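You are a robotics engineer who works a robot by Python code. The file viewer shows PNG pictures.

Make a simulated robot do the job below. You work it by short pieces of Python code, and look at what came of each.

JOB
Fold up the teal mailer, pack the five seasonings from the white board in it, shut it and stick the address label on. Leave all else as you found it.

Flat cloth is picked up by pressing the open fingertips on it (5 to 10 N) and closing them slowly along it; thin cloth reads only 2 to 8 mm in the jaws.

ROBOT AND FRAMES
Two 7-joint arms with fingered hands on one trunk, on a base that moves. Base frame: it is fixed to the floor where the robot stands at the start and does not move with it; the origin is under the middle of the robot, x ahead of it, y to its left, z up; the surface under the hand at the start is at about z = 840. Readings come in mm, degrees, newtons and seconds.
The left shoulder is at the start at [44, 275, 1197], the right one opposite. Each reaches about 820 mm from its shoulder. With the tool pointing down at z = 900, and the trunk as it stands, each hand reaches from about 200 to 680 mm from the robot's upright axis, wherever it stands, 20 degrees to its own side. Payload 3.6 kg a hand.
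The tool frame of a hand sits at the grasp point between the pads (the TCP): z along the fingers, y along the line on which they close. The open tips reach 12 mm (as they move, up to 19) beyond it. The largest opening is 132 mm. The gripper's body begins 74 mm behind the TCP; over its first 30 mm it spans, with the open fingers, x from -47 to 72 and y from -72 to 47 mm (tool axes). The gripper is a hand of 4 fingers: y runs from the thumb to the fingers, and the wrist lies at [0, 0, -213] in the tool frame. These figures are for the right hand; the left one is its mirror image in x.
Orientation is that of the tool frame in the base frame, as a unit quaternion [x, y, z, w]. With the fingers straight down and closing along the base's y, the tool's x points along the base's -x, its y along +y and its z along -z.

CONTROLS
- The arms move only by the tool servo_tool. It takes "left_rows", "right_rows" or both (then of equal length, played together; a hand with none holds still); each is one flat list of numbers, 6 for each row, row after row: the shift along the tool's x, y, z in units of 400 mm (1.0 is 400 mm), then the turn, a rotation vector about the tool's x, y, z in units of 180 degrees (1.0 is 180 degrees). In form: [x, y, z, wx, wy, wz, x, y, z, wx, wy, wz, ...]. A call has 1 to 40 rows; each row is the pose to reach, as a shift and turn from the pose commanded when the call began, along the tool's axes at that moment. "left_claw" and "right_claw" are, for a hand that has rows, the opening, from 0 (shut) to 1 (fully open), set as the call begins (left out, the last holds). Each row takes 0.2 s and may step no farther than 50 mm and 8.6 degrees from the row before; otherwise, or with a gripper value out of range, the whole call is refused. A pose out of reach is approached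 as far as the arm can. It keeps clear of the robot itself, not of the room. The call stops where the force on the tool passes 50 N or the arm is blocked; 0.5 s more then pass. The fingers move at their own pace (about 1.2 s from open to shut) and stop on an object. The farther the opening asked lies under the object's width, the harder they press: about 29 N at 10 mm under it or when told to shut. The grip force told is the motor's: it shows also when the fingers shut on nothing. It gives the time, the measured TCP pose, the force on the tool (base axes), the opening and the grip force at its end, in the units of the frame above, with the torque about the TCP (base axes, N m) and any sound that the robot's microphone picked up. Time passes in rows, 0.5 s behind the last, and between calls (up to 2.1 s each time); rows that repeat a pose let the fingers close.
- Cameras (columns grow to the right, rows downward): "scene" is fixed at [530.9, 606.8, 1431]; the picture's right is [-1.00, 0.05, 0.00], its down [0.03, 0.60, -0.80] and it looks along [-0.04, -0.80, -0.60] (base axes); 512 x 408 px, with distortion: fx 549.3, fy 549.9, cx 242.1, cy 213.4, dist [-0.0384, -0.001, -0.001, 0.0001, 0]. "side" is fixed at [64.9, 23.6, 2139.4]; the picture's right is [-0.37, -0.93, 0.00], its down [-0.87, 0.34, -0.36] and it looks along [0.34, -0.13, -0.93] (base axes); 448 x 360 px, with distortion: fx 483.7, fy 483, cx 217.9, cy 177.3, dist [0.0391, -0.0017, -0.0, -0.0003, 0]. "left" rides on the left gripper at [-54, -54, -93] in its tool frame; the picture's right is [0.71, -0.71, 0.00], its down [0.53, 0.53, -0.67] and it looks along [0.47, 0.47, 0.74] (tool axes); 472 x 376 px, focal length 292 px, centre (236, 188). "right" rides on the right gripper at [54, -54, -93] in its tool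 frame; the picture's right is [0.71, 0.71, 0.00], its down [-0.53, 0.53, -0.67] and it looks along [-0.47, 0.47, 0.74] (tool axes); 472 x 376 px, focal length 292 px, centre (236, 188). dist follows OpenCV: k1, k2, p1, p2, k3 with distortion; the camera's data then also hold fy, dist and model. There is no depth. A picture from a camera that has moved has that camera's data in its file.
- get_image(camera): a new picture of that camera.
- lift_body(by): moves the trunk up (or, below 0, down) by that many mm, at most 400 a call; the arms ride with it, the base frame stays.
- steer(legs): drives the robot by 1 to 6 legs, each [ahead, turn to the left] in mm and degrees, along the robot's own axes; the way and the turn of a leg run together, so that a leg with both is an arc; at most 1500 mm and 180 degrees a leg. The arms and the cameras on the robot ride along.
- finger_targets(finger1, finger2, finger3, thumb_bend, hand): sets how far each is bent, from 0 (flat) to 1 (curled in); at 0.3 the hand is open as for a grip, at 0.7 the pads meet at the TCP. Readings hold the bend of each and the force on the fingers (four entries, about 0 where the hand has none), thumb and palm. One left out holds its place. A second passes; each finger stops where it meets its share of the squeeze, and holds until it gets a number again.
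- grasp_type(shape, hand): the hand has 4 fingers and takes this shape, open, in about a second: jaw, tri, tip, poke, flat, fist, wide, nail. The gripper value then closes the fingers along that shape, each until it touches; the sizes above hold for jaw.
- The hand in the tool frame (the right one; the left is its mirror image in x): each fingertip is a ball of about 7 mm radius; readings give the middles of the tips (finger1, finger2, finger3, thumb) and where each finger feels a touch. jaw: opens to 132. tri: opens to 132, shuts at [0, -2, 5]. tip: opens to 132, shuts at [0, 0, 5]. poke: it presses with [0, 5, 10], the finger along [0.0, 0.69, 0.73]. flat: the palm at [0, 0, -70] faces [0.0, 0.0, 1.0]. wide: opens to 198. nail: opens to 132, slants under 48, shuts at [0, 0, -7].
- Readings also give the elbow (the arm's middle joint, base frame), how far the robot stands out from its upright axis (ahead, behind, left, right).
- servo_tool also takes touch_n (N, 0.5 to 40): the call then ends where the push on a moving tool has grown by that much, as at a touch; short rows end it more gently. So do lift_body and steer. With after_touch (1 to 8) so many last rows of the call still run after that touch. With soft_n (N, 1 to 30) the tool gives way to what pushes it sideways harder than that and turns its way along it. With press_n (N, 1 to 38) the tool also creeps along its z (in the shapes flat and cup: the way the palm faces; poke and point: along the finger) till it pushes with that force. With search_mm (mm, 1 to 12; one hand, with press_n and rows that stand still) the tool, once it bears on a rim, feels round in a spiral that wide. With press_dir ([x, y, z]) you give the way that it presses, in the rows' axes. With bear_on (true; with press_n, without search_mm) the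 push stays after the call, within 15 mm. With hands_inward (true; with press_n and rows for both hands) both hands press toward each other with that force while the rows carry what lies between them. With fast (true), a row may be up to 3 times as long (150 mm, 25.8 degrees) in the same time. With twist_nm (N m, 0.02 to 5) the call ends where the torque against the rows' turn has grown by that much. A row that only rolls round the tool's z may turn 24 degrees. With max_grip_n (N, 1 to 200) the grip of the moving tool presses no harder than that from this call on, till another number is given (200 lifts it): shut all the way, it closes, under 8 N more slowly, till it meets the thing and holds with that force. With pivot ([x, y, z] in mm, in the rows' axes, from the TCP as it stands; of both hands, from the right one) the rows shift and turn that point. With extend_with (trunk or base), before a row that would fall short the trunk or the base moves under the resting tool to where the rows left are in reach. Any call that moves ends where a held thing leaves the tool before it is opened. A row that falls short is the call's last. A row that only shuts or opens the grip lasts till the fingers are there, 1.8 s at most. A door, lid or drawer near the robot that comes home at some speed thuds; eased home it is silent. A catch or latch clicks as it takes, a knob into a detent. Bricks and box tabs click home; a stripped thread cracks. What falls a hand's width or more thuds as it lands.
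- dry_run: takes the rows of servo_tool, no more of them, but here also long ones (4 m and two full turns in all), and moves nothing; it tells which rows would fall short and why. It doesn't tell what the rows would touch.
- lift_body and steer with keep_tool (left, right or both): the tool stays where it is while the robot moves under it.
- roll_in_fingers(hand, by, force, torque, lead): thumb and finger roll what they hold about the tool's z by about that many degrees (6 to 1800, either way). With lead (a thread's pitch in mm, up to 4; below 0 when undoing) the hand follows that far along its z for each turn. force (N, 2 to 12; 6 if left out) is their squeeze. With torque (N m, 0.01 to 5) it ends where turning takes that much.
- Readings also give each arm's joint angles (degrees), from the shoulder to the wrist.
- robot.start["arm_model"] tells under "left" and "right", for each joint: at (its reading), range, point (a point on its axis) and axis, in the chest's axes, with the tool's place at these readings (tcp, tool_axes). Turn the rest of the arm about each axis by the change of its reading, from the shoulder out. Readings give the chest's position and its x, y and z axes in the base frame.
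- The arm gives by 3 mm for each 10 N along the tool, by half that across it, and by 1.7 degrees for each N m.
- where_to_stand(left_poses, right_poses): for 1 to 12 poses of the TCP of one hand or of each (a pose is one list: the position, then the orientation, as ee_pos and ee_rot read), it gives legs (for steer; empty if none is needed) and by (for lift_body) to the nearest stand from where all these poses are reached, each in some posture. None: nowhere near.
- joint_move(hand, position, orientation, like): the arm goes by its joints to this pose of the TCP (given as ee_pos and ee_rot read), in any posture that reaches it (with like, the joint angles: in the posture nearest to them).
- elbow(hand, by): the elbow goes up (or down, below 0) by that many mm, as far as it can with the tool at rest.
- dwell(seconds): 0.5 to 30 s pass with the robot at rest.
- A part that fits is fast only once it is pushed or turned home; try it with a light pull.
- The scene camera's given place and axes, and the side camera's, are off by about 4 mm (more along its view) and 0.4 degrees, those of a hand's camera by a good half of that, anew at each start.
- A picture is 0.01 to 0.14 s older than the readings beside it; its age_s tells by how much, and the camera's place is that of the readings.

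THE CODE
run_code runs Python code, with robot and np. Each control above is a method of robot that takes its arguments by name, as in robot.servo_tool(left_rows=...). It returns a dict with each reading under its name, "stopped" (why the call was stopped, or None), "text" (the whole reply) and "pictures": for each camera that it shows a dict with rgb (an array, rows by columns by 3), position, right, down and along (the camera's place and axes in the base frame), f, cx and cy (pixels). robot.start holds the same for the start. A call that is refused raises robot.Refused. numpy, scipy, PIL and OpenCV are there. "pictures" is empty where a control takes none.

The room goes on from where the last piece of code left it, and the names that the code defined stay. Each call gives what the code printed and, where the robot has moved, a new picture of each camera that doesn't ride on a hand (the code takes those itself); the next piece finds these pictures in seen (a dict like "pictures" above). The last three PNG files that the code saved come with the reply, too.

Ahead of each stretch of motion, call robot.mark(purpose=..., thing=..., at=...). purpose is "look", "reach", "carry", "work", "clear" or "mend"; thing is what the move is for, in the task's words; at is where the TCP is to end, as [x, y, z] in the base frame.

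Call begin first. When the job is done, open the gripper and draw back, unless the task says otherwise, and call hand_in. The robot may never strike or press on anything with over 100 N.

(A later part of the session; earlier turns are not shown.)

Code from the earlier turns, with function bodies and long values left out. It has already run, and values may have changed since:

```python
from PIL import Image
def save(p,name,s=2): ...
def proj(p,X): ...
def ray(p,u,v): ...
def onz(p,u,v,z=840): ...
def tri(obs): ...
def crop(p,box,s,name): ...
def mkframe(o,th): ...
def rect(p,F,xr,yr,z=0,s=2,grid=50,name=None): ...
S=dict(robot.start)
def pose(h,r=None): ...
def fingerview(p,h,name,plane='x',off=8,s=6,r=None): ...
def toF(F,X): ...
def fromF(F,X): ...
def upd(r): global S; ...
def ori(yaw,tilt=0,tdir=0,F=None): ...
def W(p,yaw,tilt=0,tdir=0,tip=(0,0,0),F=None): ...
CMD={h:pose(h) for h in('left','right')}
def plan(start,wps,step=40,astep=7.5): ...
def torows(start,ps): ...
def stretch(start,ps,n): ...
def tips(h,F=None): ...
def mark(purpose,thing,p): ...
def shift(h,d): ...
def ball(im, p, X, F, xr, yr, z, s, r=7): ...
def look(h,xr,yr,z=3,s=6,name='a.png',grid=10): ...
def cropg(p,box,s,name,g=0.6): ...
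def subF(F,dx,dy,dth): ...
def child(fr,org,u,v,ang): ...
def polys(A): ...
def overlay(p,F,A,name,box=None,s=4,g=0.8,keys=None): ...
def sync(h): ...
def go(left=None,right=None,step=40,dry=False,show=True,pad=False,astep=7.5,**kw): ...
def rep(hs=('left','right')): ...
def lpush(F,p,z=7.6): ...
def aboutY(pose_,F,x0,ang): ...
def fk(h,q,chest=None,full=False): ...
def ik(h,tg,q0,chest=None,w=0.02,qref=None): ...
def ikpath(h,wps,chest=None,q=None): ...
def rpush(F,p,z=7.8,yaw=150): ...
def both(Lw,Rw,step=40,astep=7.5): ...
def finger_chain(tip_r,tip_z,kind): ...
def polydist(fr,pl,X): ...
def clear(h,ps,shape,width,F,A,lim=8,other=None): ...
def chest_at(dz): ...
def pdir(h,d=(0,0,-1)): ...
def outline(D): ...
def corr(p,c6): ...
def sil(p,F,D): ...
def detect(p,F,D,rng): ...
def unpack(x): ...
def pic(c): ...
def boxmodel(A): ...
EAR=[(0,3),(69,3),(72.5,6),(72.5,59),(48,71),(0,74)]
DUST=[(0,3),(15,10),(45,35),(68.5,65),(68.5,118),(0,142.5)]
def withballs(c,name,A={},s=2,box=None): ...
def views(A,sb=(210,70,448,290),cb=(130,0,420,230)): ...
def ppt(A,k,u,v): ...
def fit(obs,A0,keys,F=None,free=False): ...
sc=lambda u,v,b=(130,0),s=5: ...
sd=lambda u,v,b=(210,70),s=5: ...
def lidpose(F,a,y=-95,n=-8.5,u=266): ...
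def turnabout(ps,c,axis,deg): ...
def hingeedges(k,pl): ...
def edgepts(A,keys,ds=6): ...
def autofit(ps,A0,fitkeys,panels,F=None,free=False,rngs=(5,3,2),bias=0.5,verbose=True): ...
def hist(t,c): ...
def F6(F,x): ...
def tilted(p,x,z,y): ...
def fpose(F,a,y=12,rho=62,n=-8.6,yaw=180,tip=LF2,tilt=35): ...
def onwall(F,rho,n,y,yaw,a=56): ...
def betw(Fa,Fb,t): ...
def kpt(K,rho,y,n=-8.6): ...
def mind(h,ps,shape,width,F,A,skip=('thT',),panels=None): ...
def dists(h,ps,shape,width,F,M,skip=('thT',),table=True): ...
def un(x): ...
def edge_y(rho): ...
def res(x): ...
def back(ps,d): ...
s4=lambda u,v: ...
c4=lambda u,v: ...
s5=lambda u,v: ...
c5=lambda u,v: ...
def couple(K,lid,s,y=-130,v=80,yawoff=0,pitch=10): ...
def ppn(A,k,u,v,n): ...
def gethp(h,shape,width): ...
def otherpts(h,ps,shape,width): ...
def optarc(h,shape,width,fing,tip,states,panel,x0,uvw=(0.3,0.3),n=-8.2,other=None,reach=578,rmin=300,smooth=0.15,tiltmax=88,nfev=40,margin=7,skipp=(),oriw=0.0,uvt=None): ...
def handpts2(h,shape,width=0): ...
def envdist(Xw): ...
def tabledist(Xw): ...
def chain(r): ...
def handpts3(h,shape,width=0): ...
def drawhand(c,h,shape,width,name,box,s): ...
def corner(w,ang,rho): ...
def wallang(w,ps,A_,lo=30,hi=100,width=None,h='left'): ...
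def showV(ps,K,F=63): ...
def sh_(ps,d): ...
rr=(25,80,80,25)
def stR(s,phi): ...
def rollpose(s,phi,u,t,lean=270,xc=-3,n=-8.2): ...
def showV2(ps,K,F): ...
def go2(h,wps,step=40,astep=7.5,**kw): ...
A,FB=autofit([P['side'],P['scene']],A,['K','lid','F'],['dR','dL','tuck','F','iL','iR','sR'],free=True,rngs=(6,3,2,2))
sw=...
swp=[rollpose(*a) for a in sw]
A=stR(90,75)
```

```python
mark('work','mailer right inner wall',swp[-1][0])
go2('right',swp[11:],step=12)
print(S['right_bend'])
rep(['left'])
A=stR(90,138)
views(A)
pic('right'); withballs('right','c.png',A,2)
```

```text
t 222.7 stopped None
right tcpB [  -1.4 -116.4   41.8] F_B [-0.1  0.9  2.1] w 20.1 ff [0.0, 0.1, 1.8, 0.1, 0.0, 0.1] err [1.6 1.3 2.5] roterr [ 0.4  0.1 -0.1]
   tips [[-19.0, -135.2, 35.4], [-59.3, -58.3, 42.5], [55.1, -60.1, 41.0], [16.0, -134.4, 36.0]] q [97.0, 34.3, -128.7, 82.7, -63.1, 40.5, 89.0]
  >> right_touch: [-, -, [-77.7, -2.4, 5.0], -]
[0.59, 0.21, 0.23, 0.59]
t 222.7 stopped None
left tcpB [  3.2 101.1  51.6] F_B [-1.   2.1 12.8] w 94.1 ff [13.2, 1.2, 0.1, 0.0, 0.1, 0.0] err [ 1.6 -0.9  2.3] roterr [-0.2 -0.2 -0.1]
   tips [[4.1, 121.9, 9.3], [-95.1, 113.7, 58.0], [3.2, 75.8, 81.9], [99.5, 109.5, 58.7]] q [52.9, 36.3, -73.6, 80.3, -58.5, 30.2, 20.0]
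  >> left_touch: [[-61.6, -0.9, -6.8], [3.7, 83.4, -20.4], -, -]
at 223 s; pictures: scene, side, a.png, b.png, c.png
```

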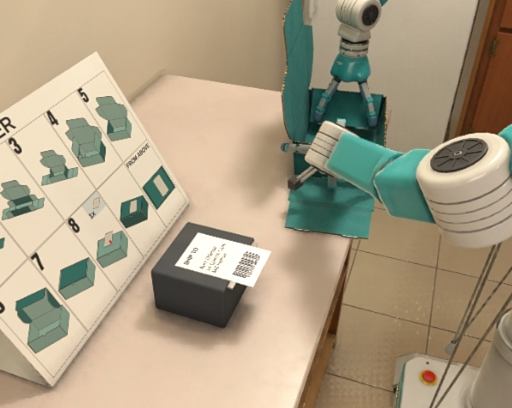

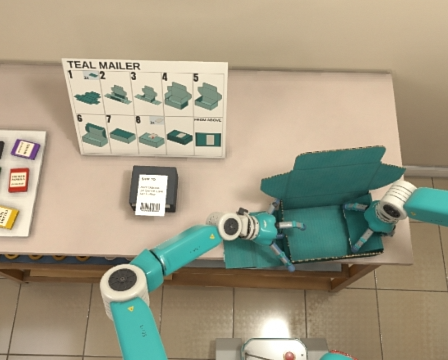

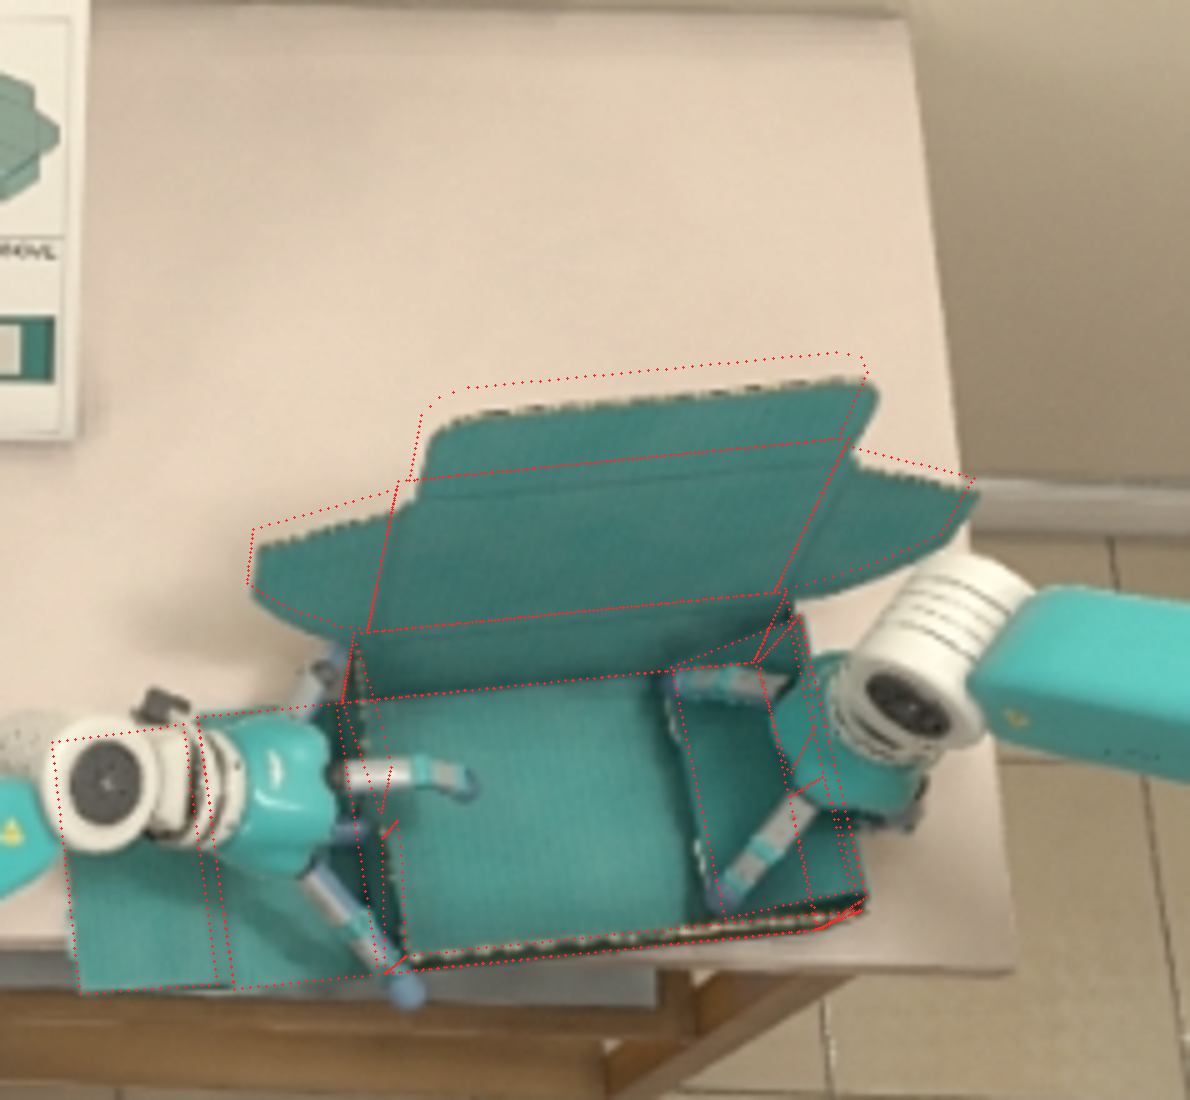

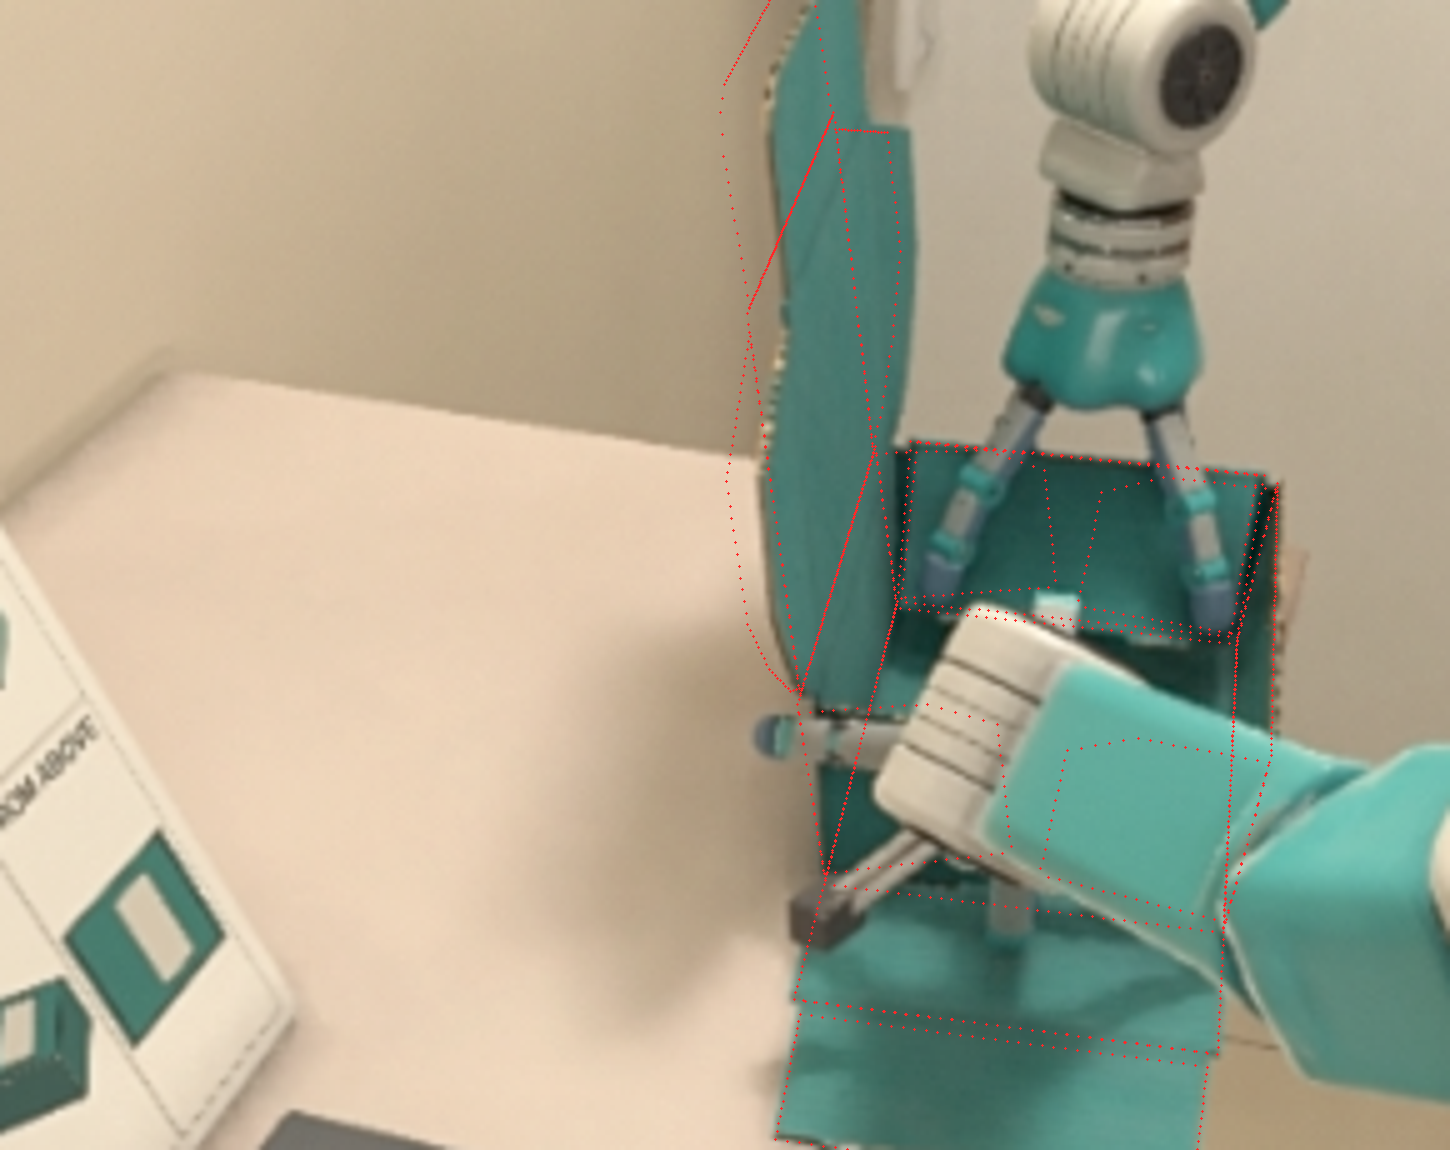

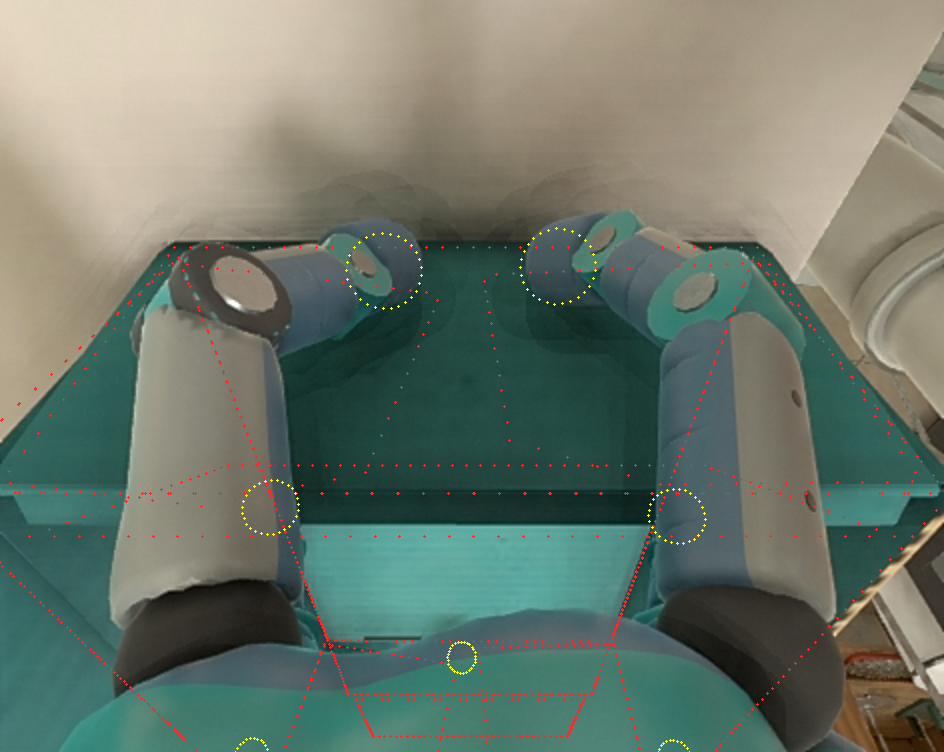

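```python
mark('work','mailer right inner wall',pose('right')[0])
r=upd(robot.finger_targets(hand='right',finger1=0.65,thumb_bend=0.65,finger2=0.7,finger3=0.7)); print(S['right_bend'],S['right_finger forces'])
print(S['text'].split('\n')[0:3])
rep()
A=stR(90,180); A['K']=83
views(A)
pic('right'); withballs('right','c.png',A,2)
```

```text
[0.66, 0.37, 0.43, 0.64] [2.3, 0.0, 2.1, 0.0, 2.0, 0.0]
['time: 224.0', 'left_ee_pos: [303.8, -280.7, 891.5]', 'left_ee_rot: [-0.522, 0.703, -0.29, -0.386]']
t 224.0 stopped None
left tcpB [  3.2 101.1  51.5] F_B [-1.6  1.4 12.3] w 94.1 ff [13.2, 1.4, 0.0, 0.0, 0.1, 0.0] err [ 1.6 -0.9  2.2] roterr [ 0.1 -0.3 -0. ]
   tips [[4.1, 122.2, 9.3], [-95.2, 113.6, 58.0], [3.2, 75.6, 81.6], [99.5, 109.6, 58.7]] q [53.0, 36.4, -73.7, 80.3, -58.5, 30.3, 20.0]
right tcpB [  -0.5 -117.9   41.3] F_B [ 1.3 -1.8  0.1] w 4.8 ff [2.3, 0.0, 2.1, 0.0, 2.0, 0.0] err [ 2.5 -0.2  2. ] roterr [ 0.3  0.2 -0.1]
   tips [[-10.1, -127.6, 36.3], [-43.8, -74.9, 34.6], [33.6, -83.3, 31.1], [9.4, -127.3, 36.9]] q [97.0, 34.3, -128.7, 82.6, -63.1, 40.6, 88.9]
  >> left_touch: [[-61.6, -0.6, -7.1], [2.9, 83.2, -20.2], -, -]
  >> right_touch: [[9.9, 3.7, 5.3], -, [-46.4, -3.0, 11.6], [-4.2, -10.0, 4.8]]
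at 224 s; pictures: scene, side, a.png, b.png, c.png
```

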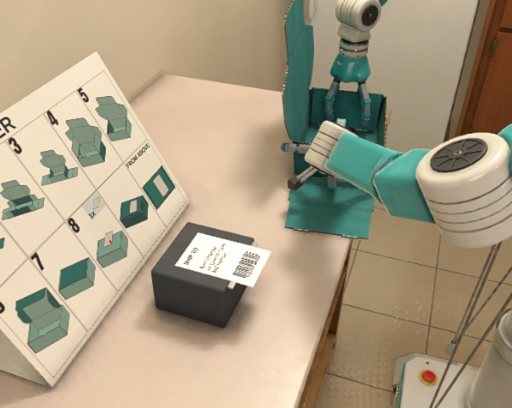

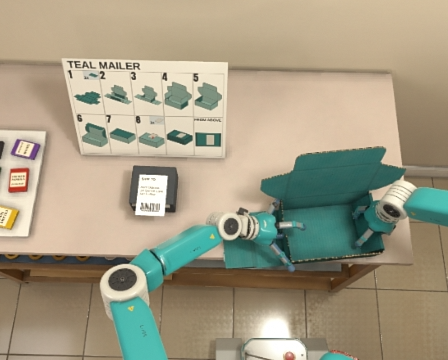

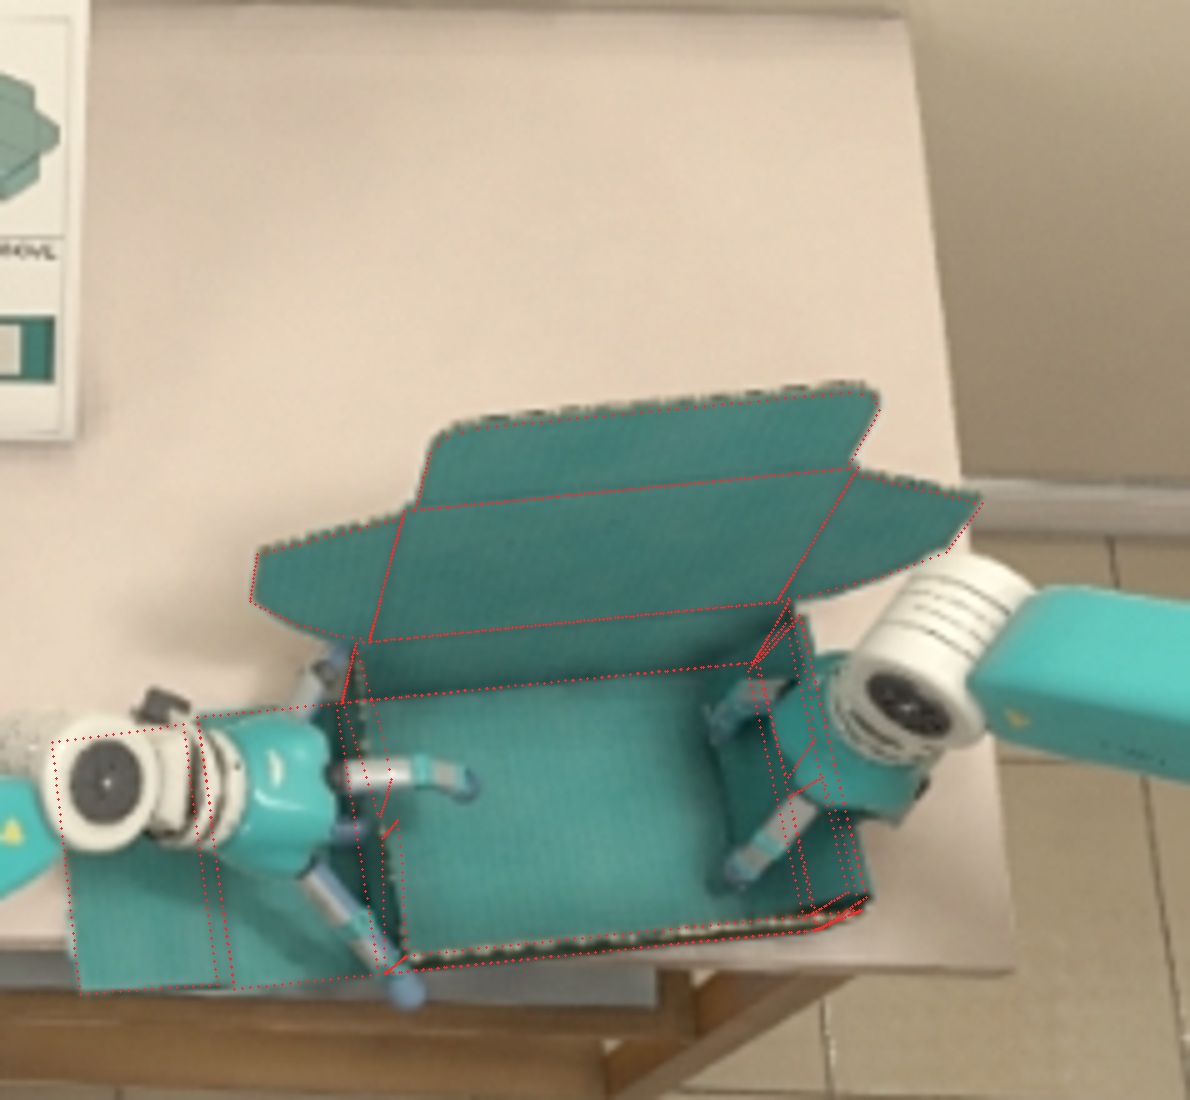

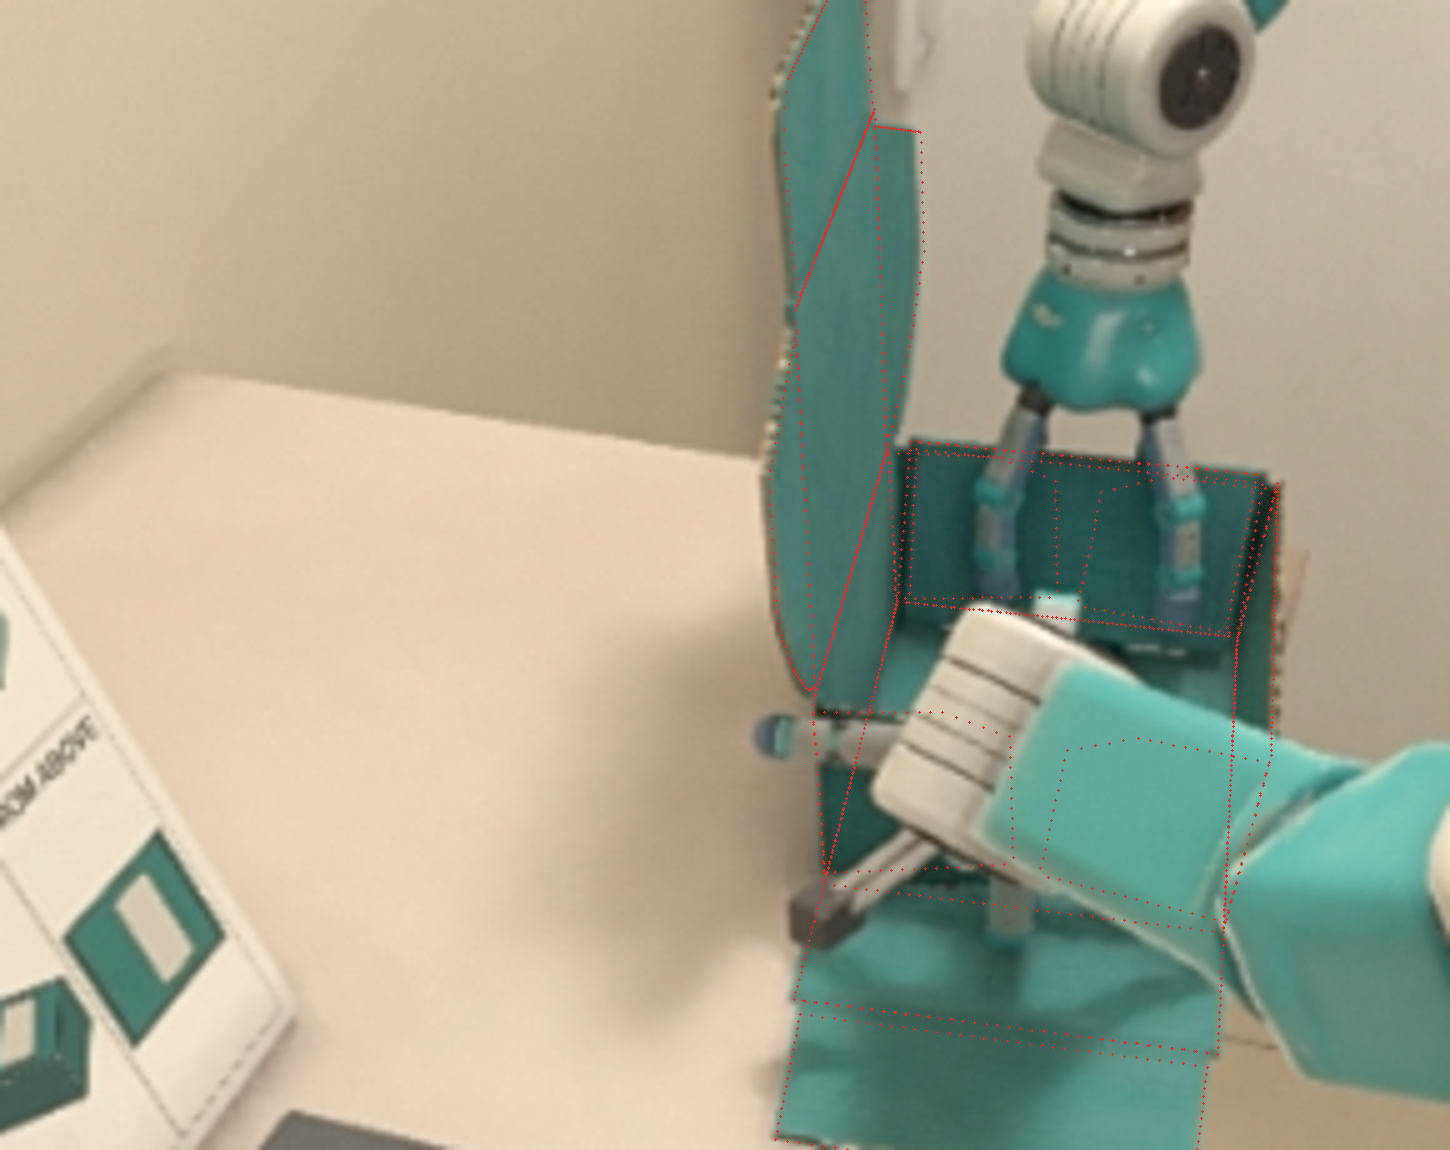

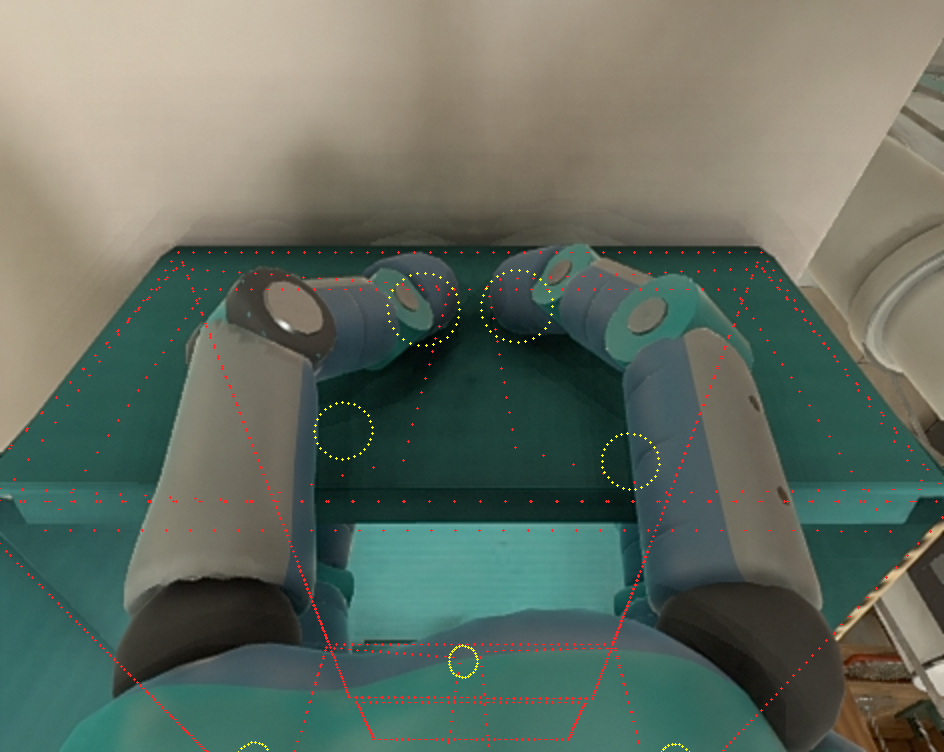

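```python
r=upd(robot.dwell(seconds=1.0)); print(S['right_bend'],S['right_finger forces'])
rep()
pic('left'); withballs('left','c.png',A,2)
```

```text
[0.65, 0.37, 0.48, 0.65] [2.7, 0.1, 2.1, 0.1, 1.8, 0.1]
t 225.3 stopped None
left tcpB [  3.2 101.1  51.6] F_B [-1.1  1.3 11.3] w 94.1 ff [12.4, 1.2, 0.0, 0.0, 0.0, 0.1] err [ 1.6 -0.9  2.3] roterr [-0.  -0.3 -0.1]
   tips [[4.1, 122.1, 9.4], [-95.1, 113.8, 58.1], [3.1, 75.7, 81.8], [99.5, 109.4, 58.7]] q [52.9, 36.4, -73.6, 80.4, -58.4, 30.3, 19.9]
right tcpB [  -0.4 -117.5   41.4] F_B [ 0.1 -2.6  0.3] w 5.6 ff [2.7, 0.1, 2.1, 0.1, 1.8, 0.1] err [2.6 0.2 2.1] roterr [ 0.3  0.2 -0.1]
   tips [[-10.0, -127.1, 36.4], [-43.7, -74.5, 34.7], [29.1, -87.9, 30.5], [10.4, -128.2, 36.2]] q [97.0, 34.2, -128.7, 82.6, -63.0, 40.7, 88.9]
  >> left_touch: [[-61.6, 0.4, -7.1], [3.2, 83.7, -19.8], -, -]
  >> right_touch: [[11.1, 4.0, 4.8], -, [-38.4, -3.1, 11.8], [-3.9, -10.9, 4.5]]
at 225 s; pictures: scene, side, c.png
```

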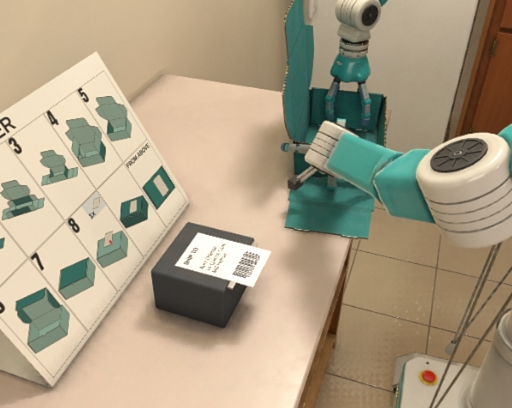

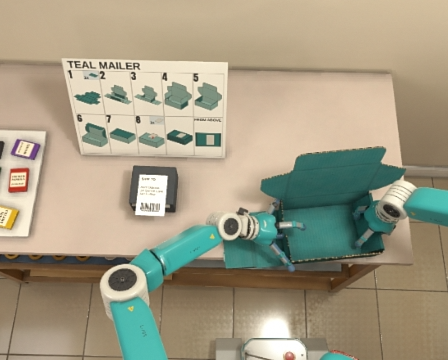

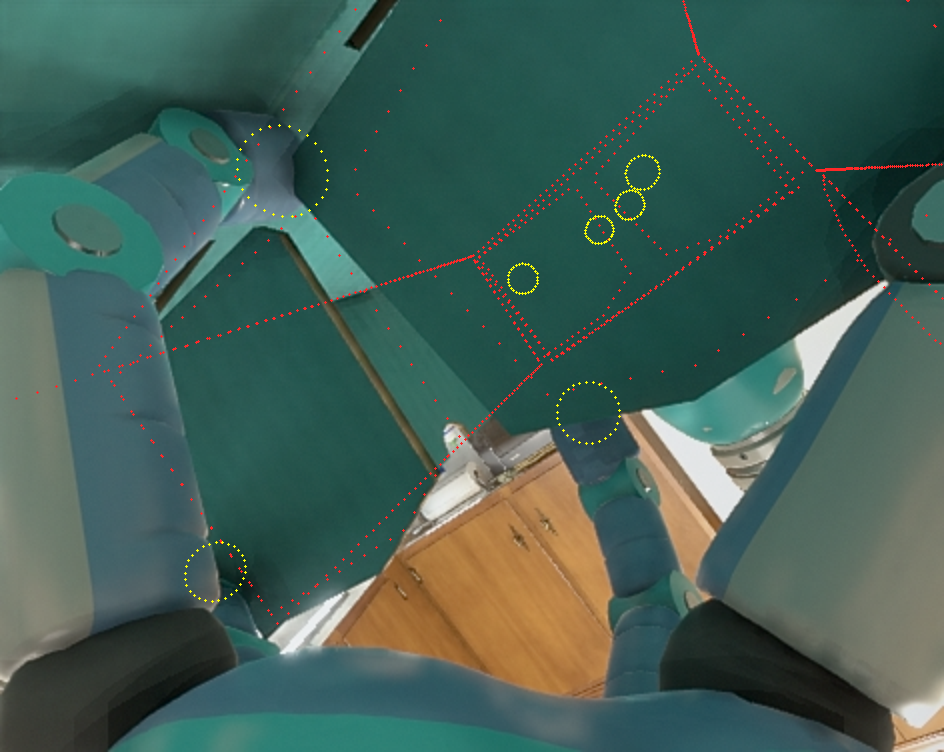

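```python
mark('work','mailer right inner wall',pose('right')[0])
r=go(right=[CMD['right']]*3,right_claw=0.0,max_grip_n=28); print(S['right_bend'],S['right_finger forces'],S['right_gripper_force'],S['right_shape'])
rep(['left'])
views(A)
pic('right'); withballs('right','c.png',A,2)
```

```text
t 226.4 stopped None
right tcpB [  -0.6 -116.    40.9] F_B [ 0.5 -0.6 -0.5] w 34.4 ff [1.8, 0.0, 2.4, 0.1, 1.2, 0.0] err [2.4 1.7 1.6] roterr [0.3 0.2 0.1]
   tips [[-11.8, -127.4, 35.2], [-39.8, -77.5, 36.3], [19.9, -96.1, 33.7], [10.2, -128.0, 36.2]] q [97.0, 34.2, -128.7, 82.5, -63.0, 40.7, 88.9]
  >> right_touch: [[12.0, 4.4, 5.9], -, [-24.6, -2.4, 7.8], [-4.7, -10.7, 4.7]]
[0.64, 0.41, 0.56, 0.64] [1.8, 0.0, 2.4, 0.1, 1.2, 0.0] 0.0 jaw
t 226.4 stopped None
left tcpB [  2.  102.5  51.7] F_B [-1.6  1.7 11.4] w 94.1 ff [12.1, 1.1, 0.0, 0.0, 0.1, 0.1] err [0.4 0.5 2.4] roterr [-0.  -0.3 -0.1]
   tips [[2.9, 123.5, 9.5], [-96.4, 115.2, 58.2], [1.9, 77.1, 81.9], [98.3, 110.8, 58.8]] q [52.9, 36.4, -73.6, 80.4, -58.4, 30.3, 19.9]
  >> left_touch: [[-61.3, -0.1, -6.9], [2.8, 83.0, -19.6], -, -]
at 226 s; pictures: scene, side, a.png, b.png, c.png
```

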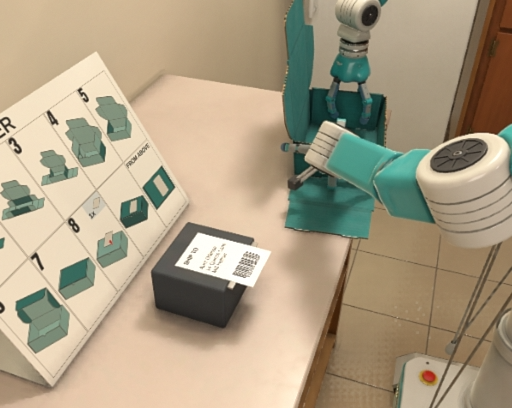

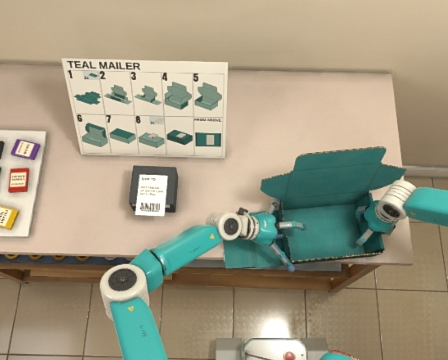

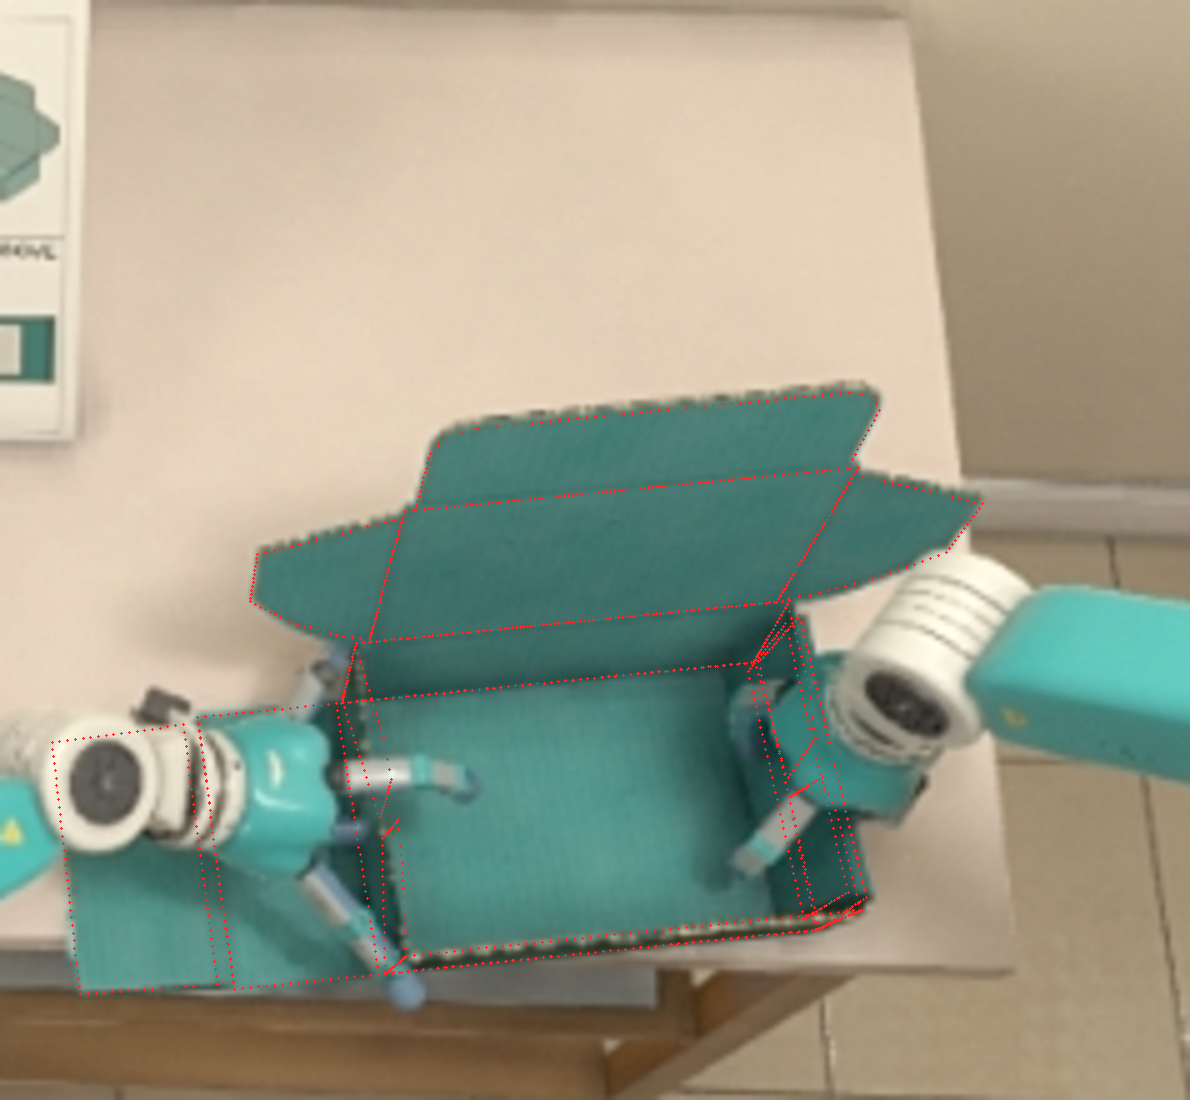

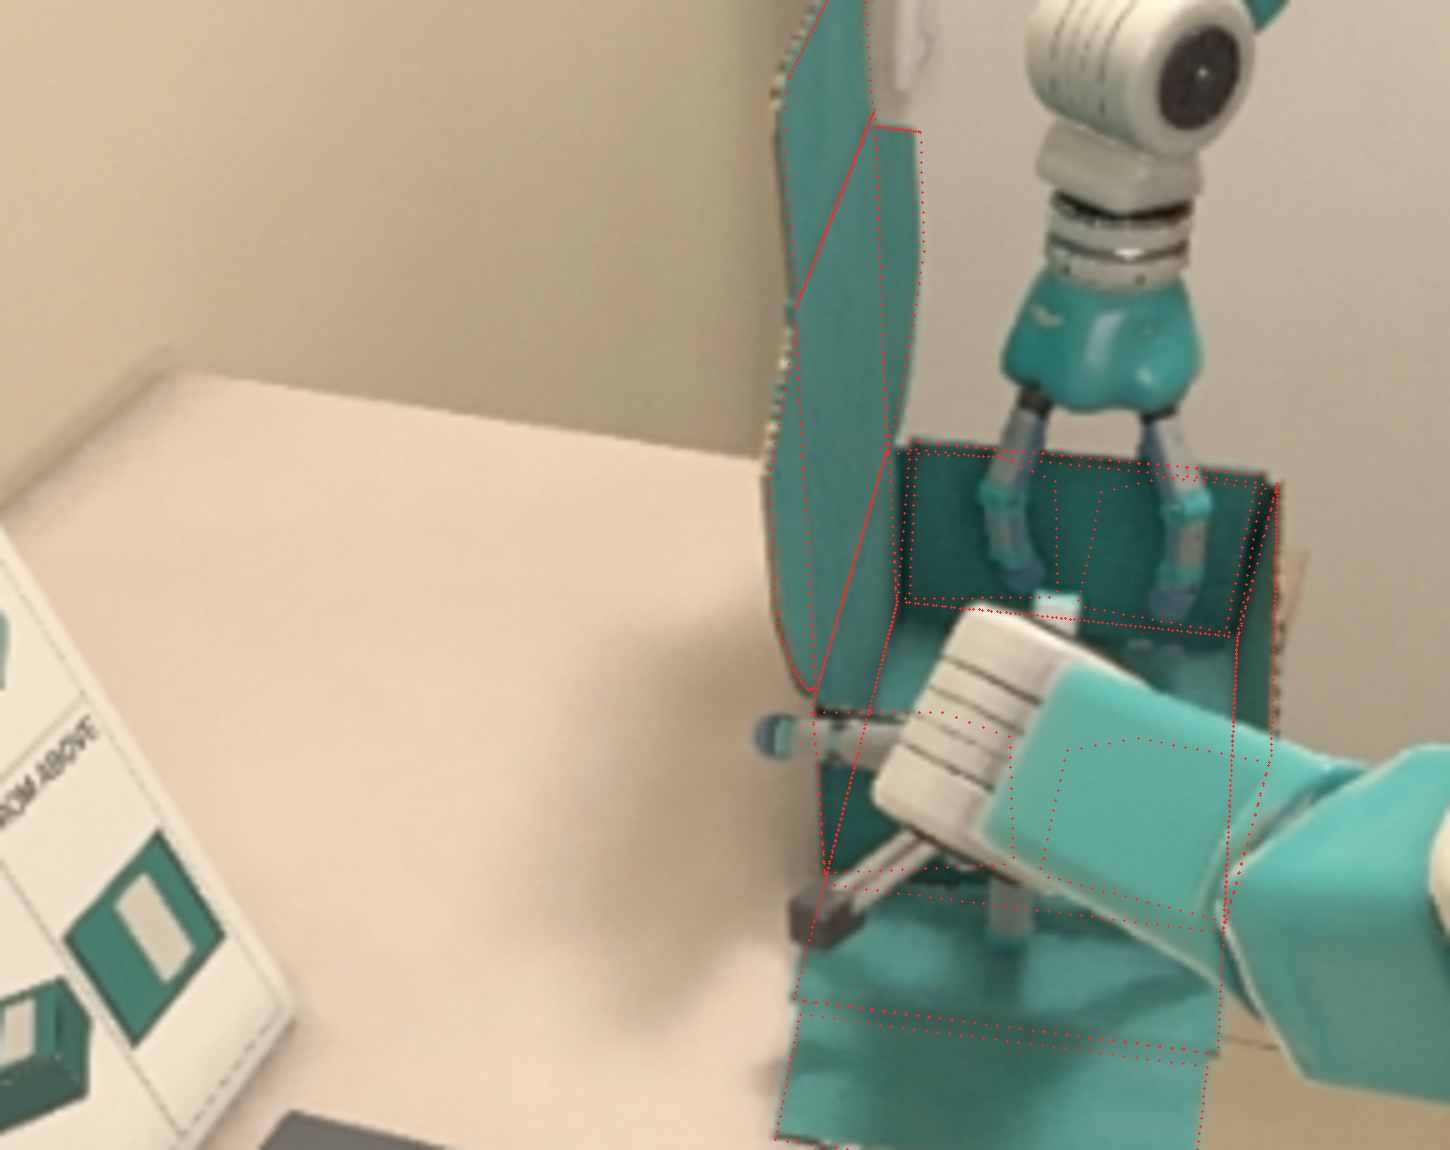

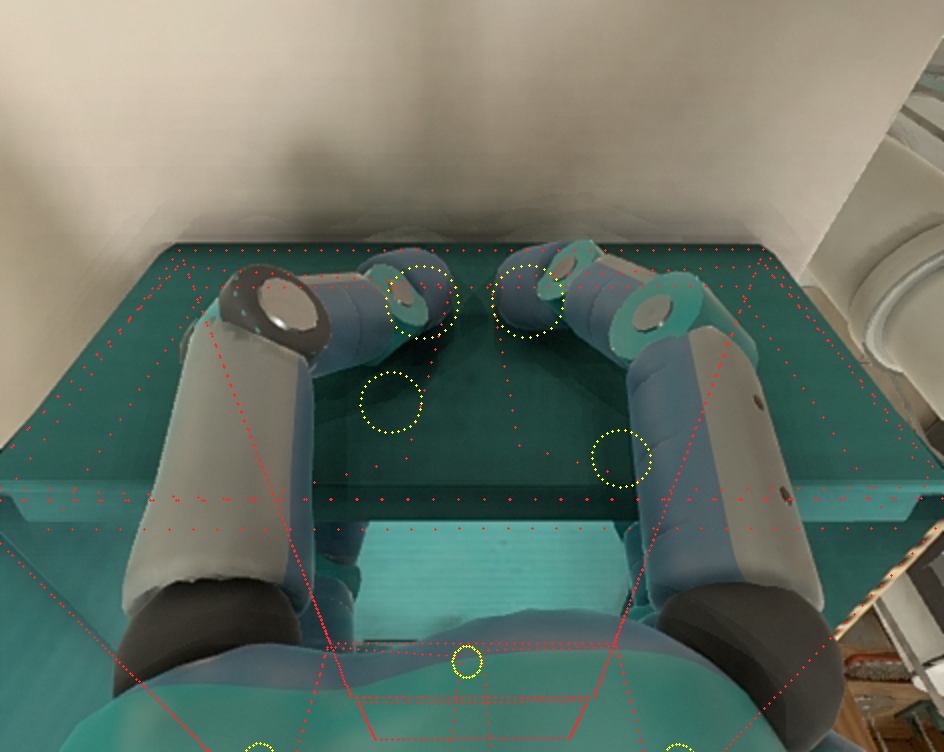

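```python
r=upd(robot.dwell(seconds=1.5)); print(S['right_bend'],S['right_finger forces'],S['right_gripper_force'])
rep()
print([l for l in S['text'].split('\n') if not l.startswith(('left','right'))])
```

```text
[0.64, 0.53, 0.56, 0.64] [1.5, 0.0, 2.2, 0.0, 1.0, 0.0] 0.1
t 227.9 stopped None
left tcpB [  2.  102.5  51.7] F_B [-2.5  0.8 12.2] w 94.1 ff [12.4, 1.1, 0.0, 0.0, 0.0, 0.0] err [0.4 0.5 2.4] roterr [-0.2 -0.3 -0.2]
   tips [[2.9, 123.4, 9.4], [-96.3, 115.3, 58.0], [1.8, 77.2, 82.0], [98.3, 110.7, 58.9]] q [52.9, 36.4, -73.6, 80.4, -58.4, 30.3, 19.9]
right tcpB [  -0.7 -116.1   41. ] F_B [ 1.2  0.3 -0.5] w 27.5 ff [1.5, 0.0, 2.2, 0.0, 1.0, 0.0] err [2.3 1.6 1.7] roterr [0.1 0.2 0.1]
   tips [[-11.9, -127.6, 35.3], [-25.0, -92.3, 36.5], [19.9, -96.2, 33.8], [10.1, -128.2, 36.3]] q [97.0, 34.2, -128.7, 82.5, -63.0, 40.7, 88.9]
  >> left_touch: [[-60.6, 0.6, -7.8], [2.6, 83.5, -20.5], -, -]
  >> right_touch: [[12.0, 4.1, 5.9], -, [-25.1, -3.0, 7.8], [-4.8, -12.3, 4.6]]
['time: 227.9', 'trunk travel left (down, up): [-521.0, 155.0]', 'robot x, y, heading: [-142.6, -123.7, -21.4]', 'stands out: [580.0, 260.0, 471.0, 410.0]', 'chest position: [-141.5, -124.5, 1244.2]', 'chest axes: [[0.9313, -0.3642, -0.0069], [0.3642, 0.9313, 0.0], [0.0065, -0.0025, 1.0]]']
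at 228 s; pictures: scene, side
```

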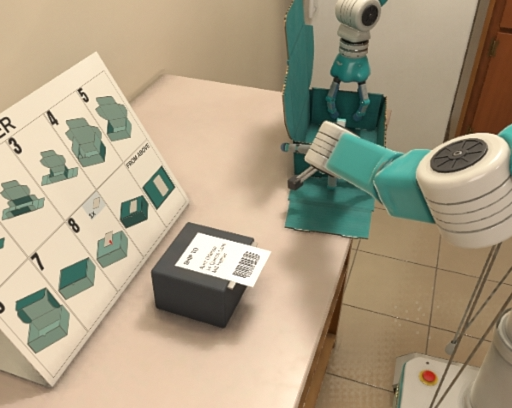

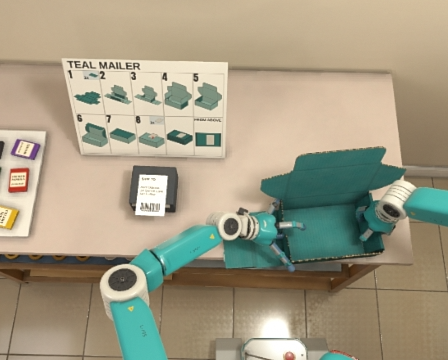

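```python
r=upd(robot.dwell(seconds=1.5)); print(S['right_bend'],S['right_finger forces'],S['right_gripper_force'])
rep()
print([l for l in S['text'].split('\n') if not l.startswith(('left','right'))])
```

```text
[0.7, 0.66, 0.66, 0.66] [26.5, 19.5, 22.0, 0.0, 19.4, 0.0] 28.1
t 229.4 stopped None
left tcpB [  2.1 102.8  51.7] F_B [-1.2  2.2 11.6] w 94.1 ff [12.5, 1.8, 0.0, 0.0, 0.0, 0.0] err [0.4 0.8 2.4] roterr [-0.3 -0.3 -0.2]
   tips [[3.0, 123.5, 9.4], [-97.7, 116.1, 58.1], [1.9, 77.4, 82.0], [98.4, 110.9, 58.8]] q [52.9, 36.4, -73.5, 80.3, -58.4, 30.4, 19.8]
right tcpB [  -0.7 -119.2   40.6] F_B [-0.5 -3.3  0.1] w 23.2 ff [26.5, 19.5, 22.0, 0.0, 19.4, 0.0] err [ 2.3 -1.5  1.3] roterr [-0.1  0.4  0.1]
   tips [[-6.5, -125.5, 39.0], [-11.0, -107.2, 40.8], [10.6, -108.2, 39.0], [5.6, -124.4, 39.7]] q [97.0, 34.2, -128.8, 82.5, -63.0, 41.0, 88.9]
  >> left_touch: [[-60.7, 0.0, -6.6], [2.9, 83.1, -19.6], -, -]
  >> right_touch: [[5.4, 2.6, 7.6], [3.8, 14.8, 3.9], [-13.9, -3.0, 5.0], [-1.9, -5.3, 0.5]]
['time: 229.4', 'trunk travel left (down, up): [-521.0, 155.0]', 'robot x, y, heading: [-142.6, -123.7, -21.4]', 'stands out: [580.0, 260.0, 471.0, 410.0]', 'chest position: [-141.6, -124.8, 1244.2]', 'chest axes: [[0.9313, -0.3642, -0.007], [0.3642, 0.9313, 0.0002], [0.0064, -0.0027, 1.0]]']
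at 229 s; pictures: scene, side
```

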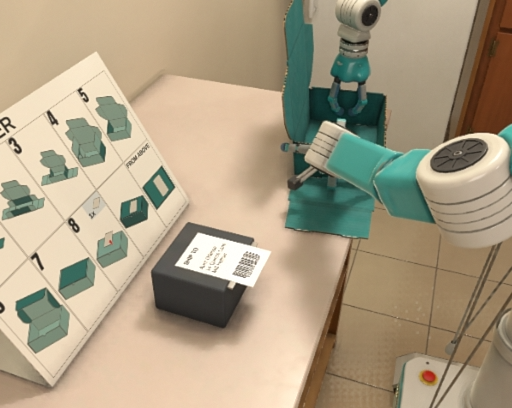

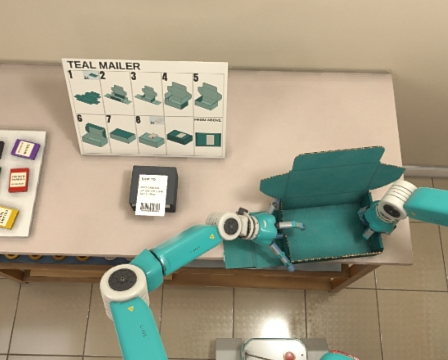

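```python
A['K']=83
views(A)
pic('right'); withballs('right','c.png',A,2)
p=pic('scene'); 
a=(255*(np.asarray(p['rgb'])/255.)**0.6).astype(np.uint8)
Image.fromarray(a).crop((290,70,400,160)).resize((1100,900),Image.BICUBIC).save('b.png')
p=pic('side'); 
a=(255*(np.asarray(p['rgb'])/255.)**0.6).astype(np.uint8)
Image.fromarray(a).crop((330,175,410,265)).resize((960,1080),Image.BICUBIC).save('a.png')
```

```text
at 229 s; pictures: c.png, b.png, a.png
```

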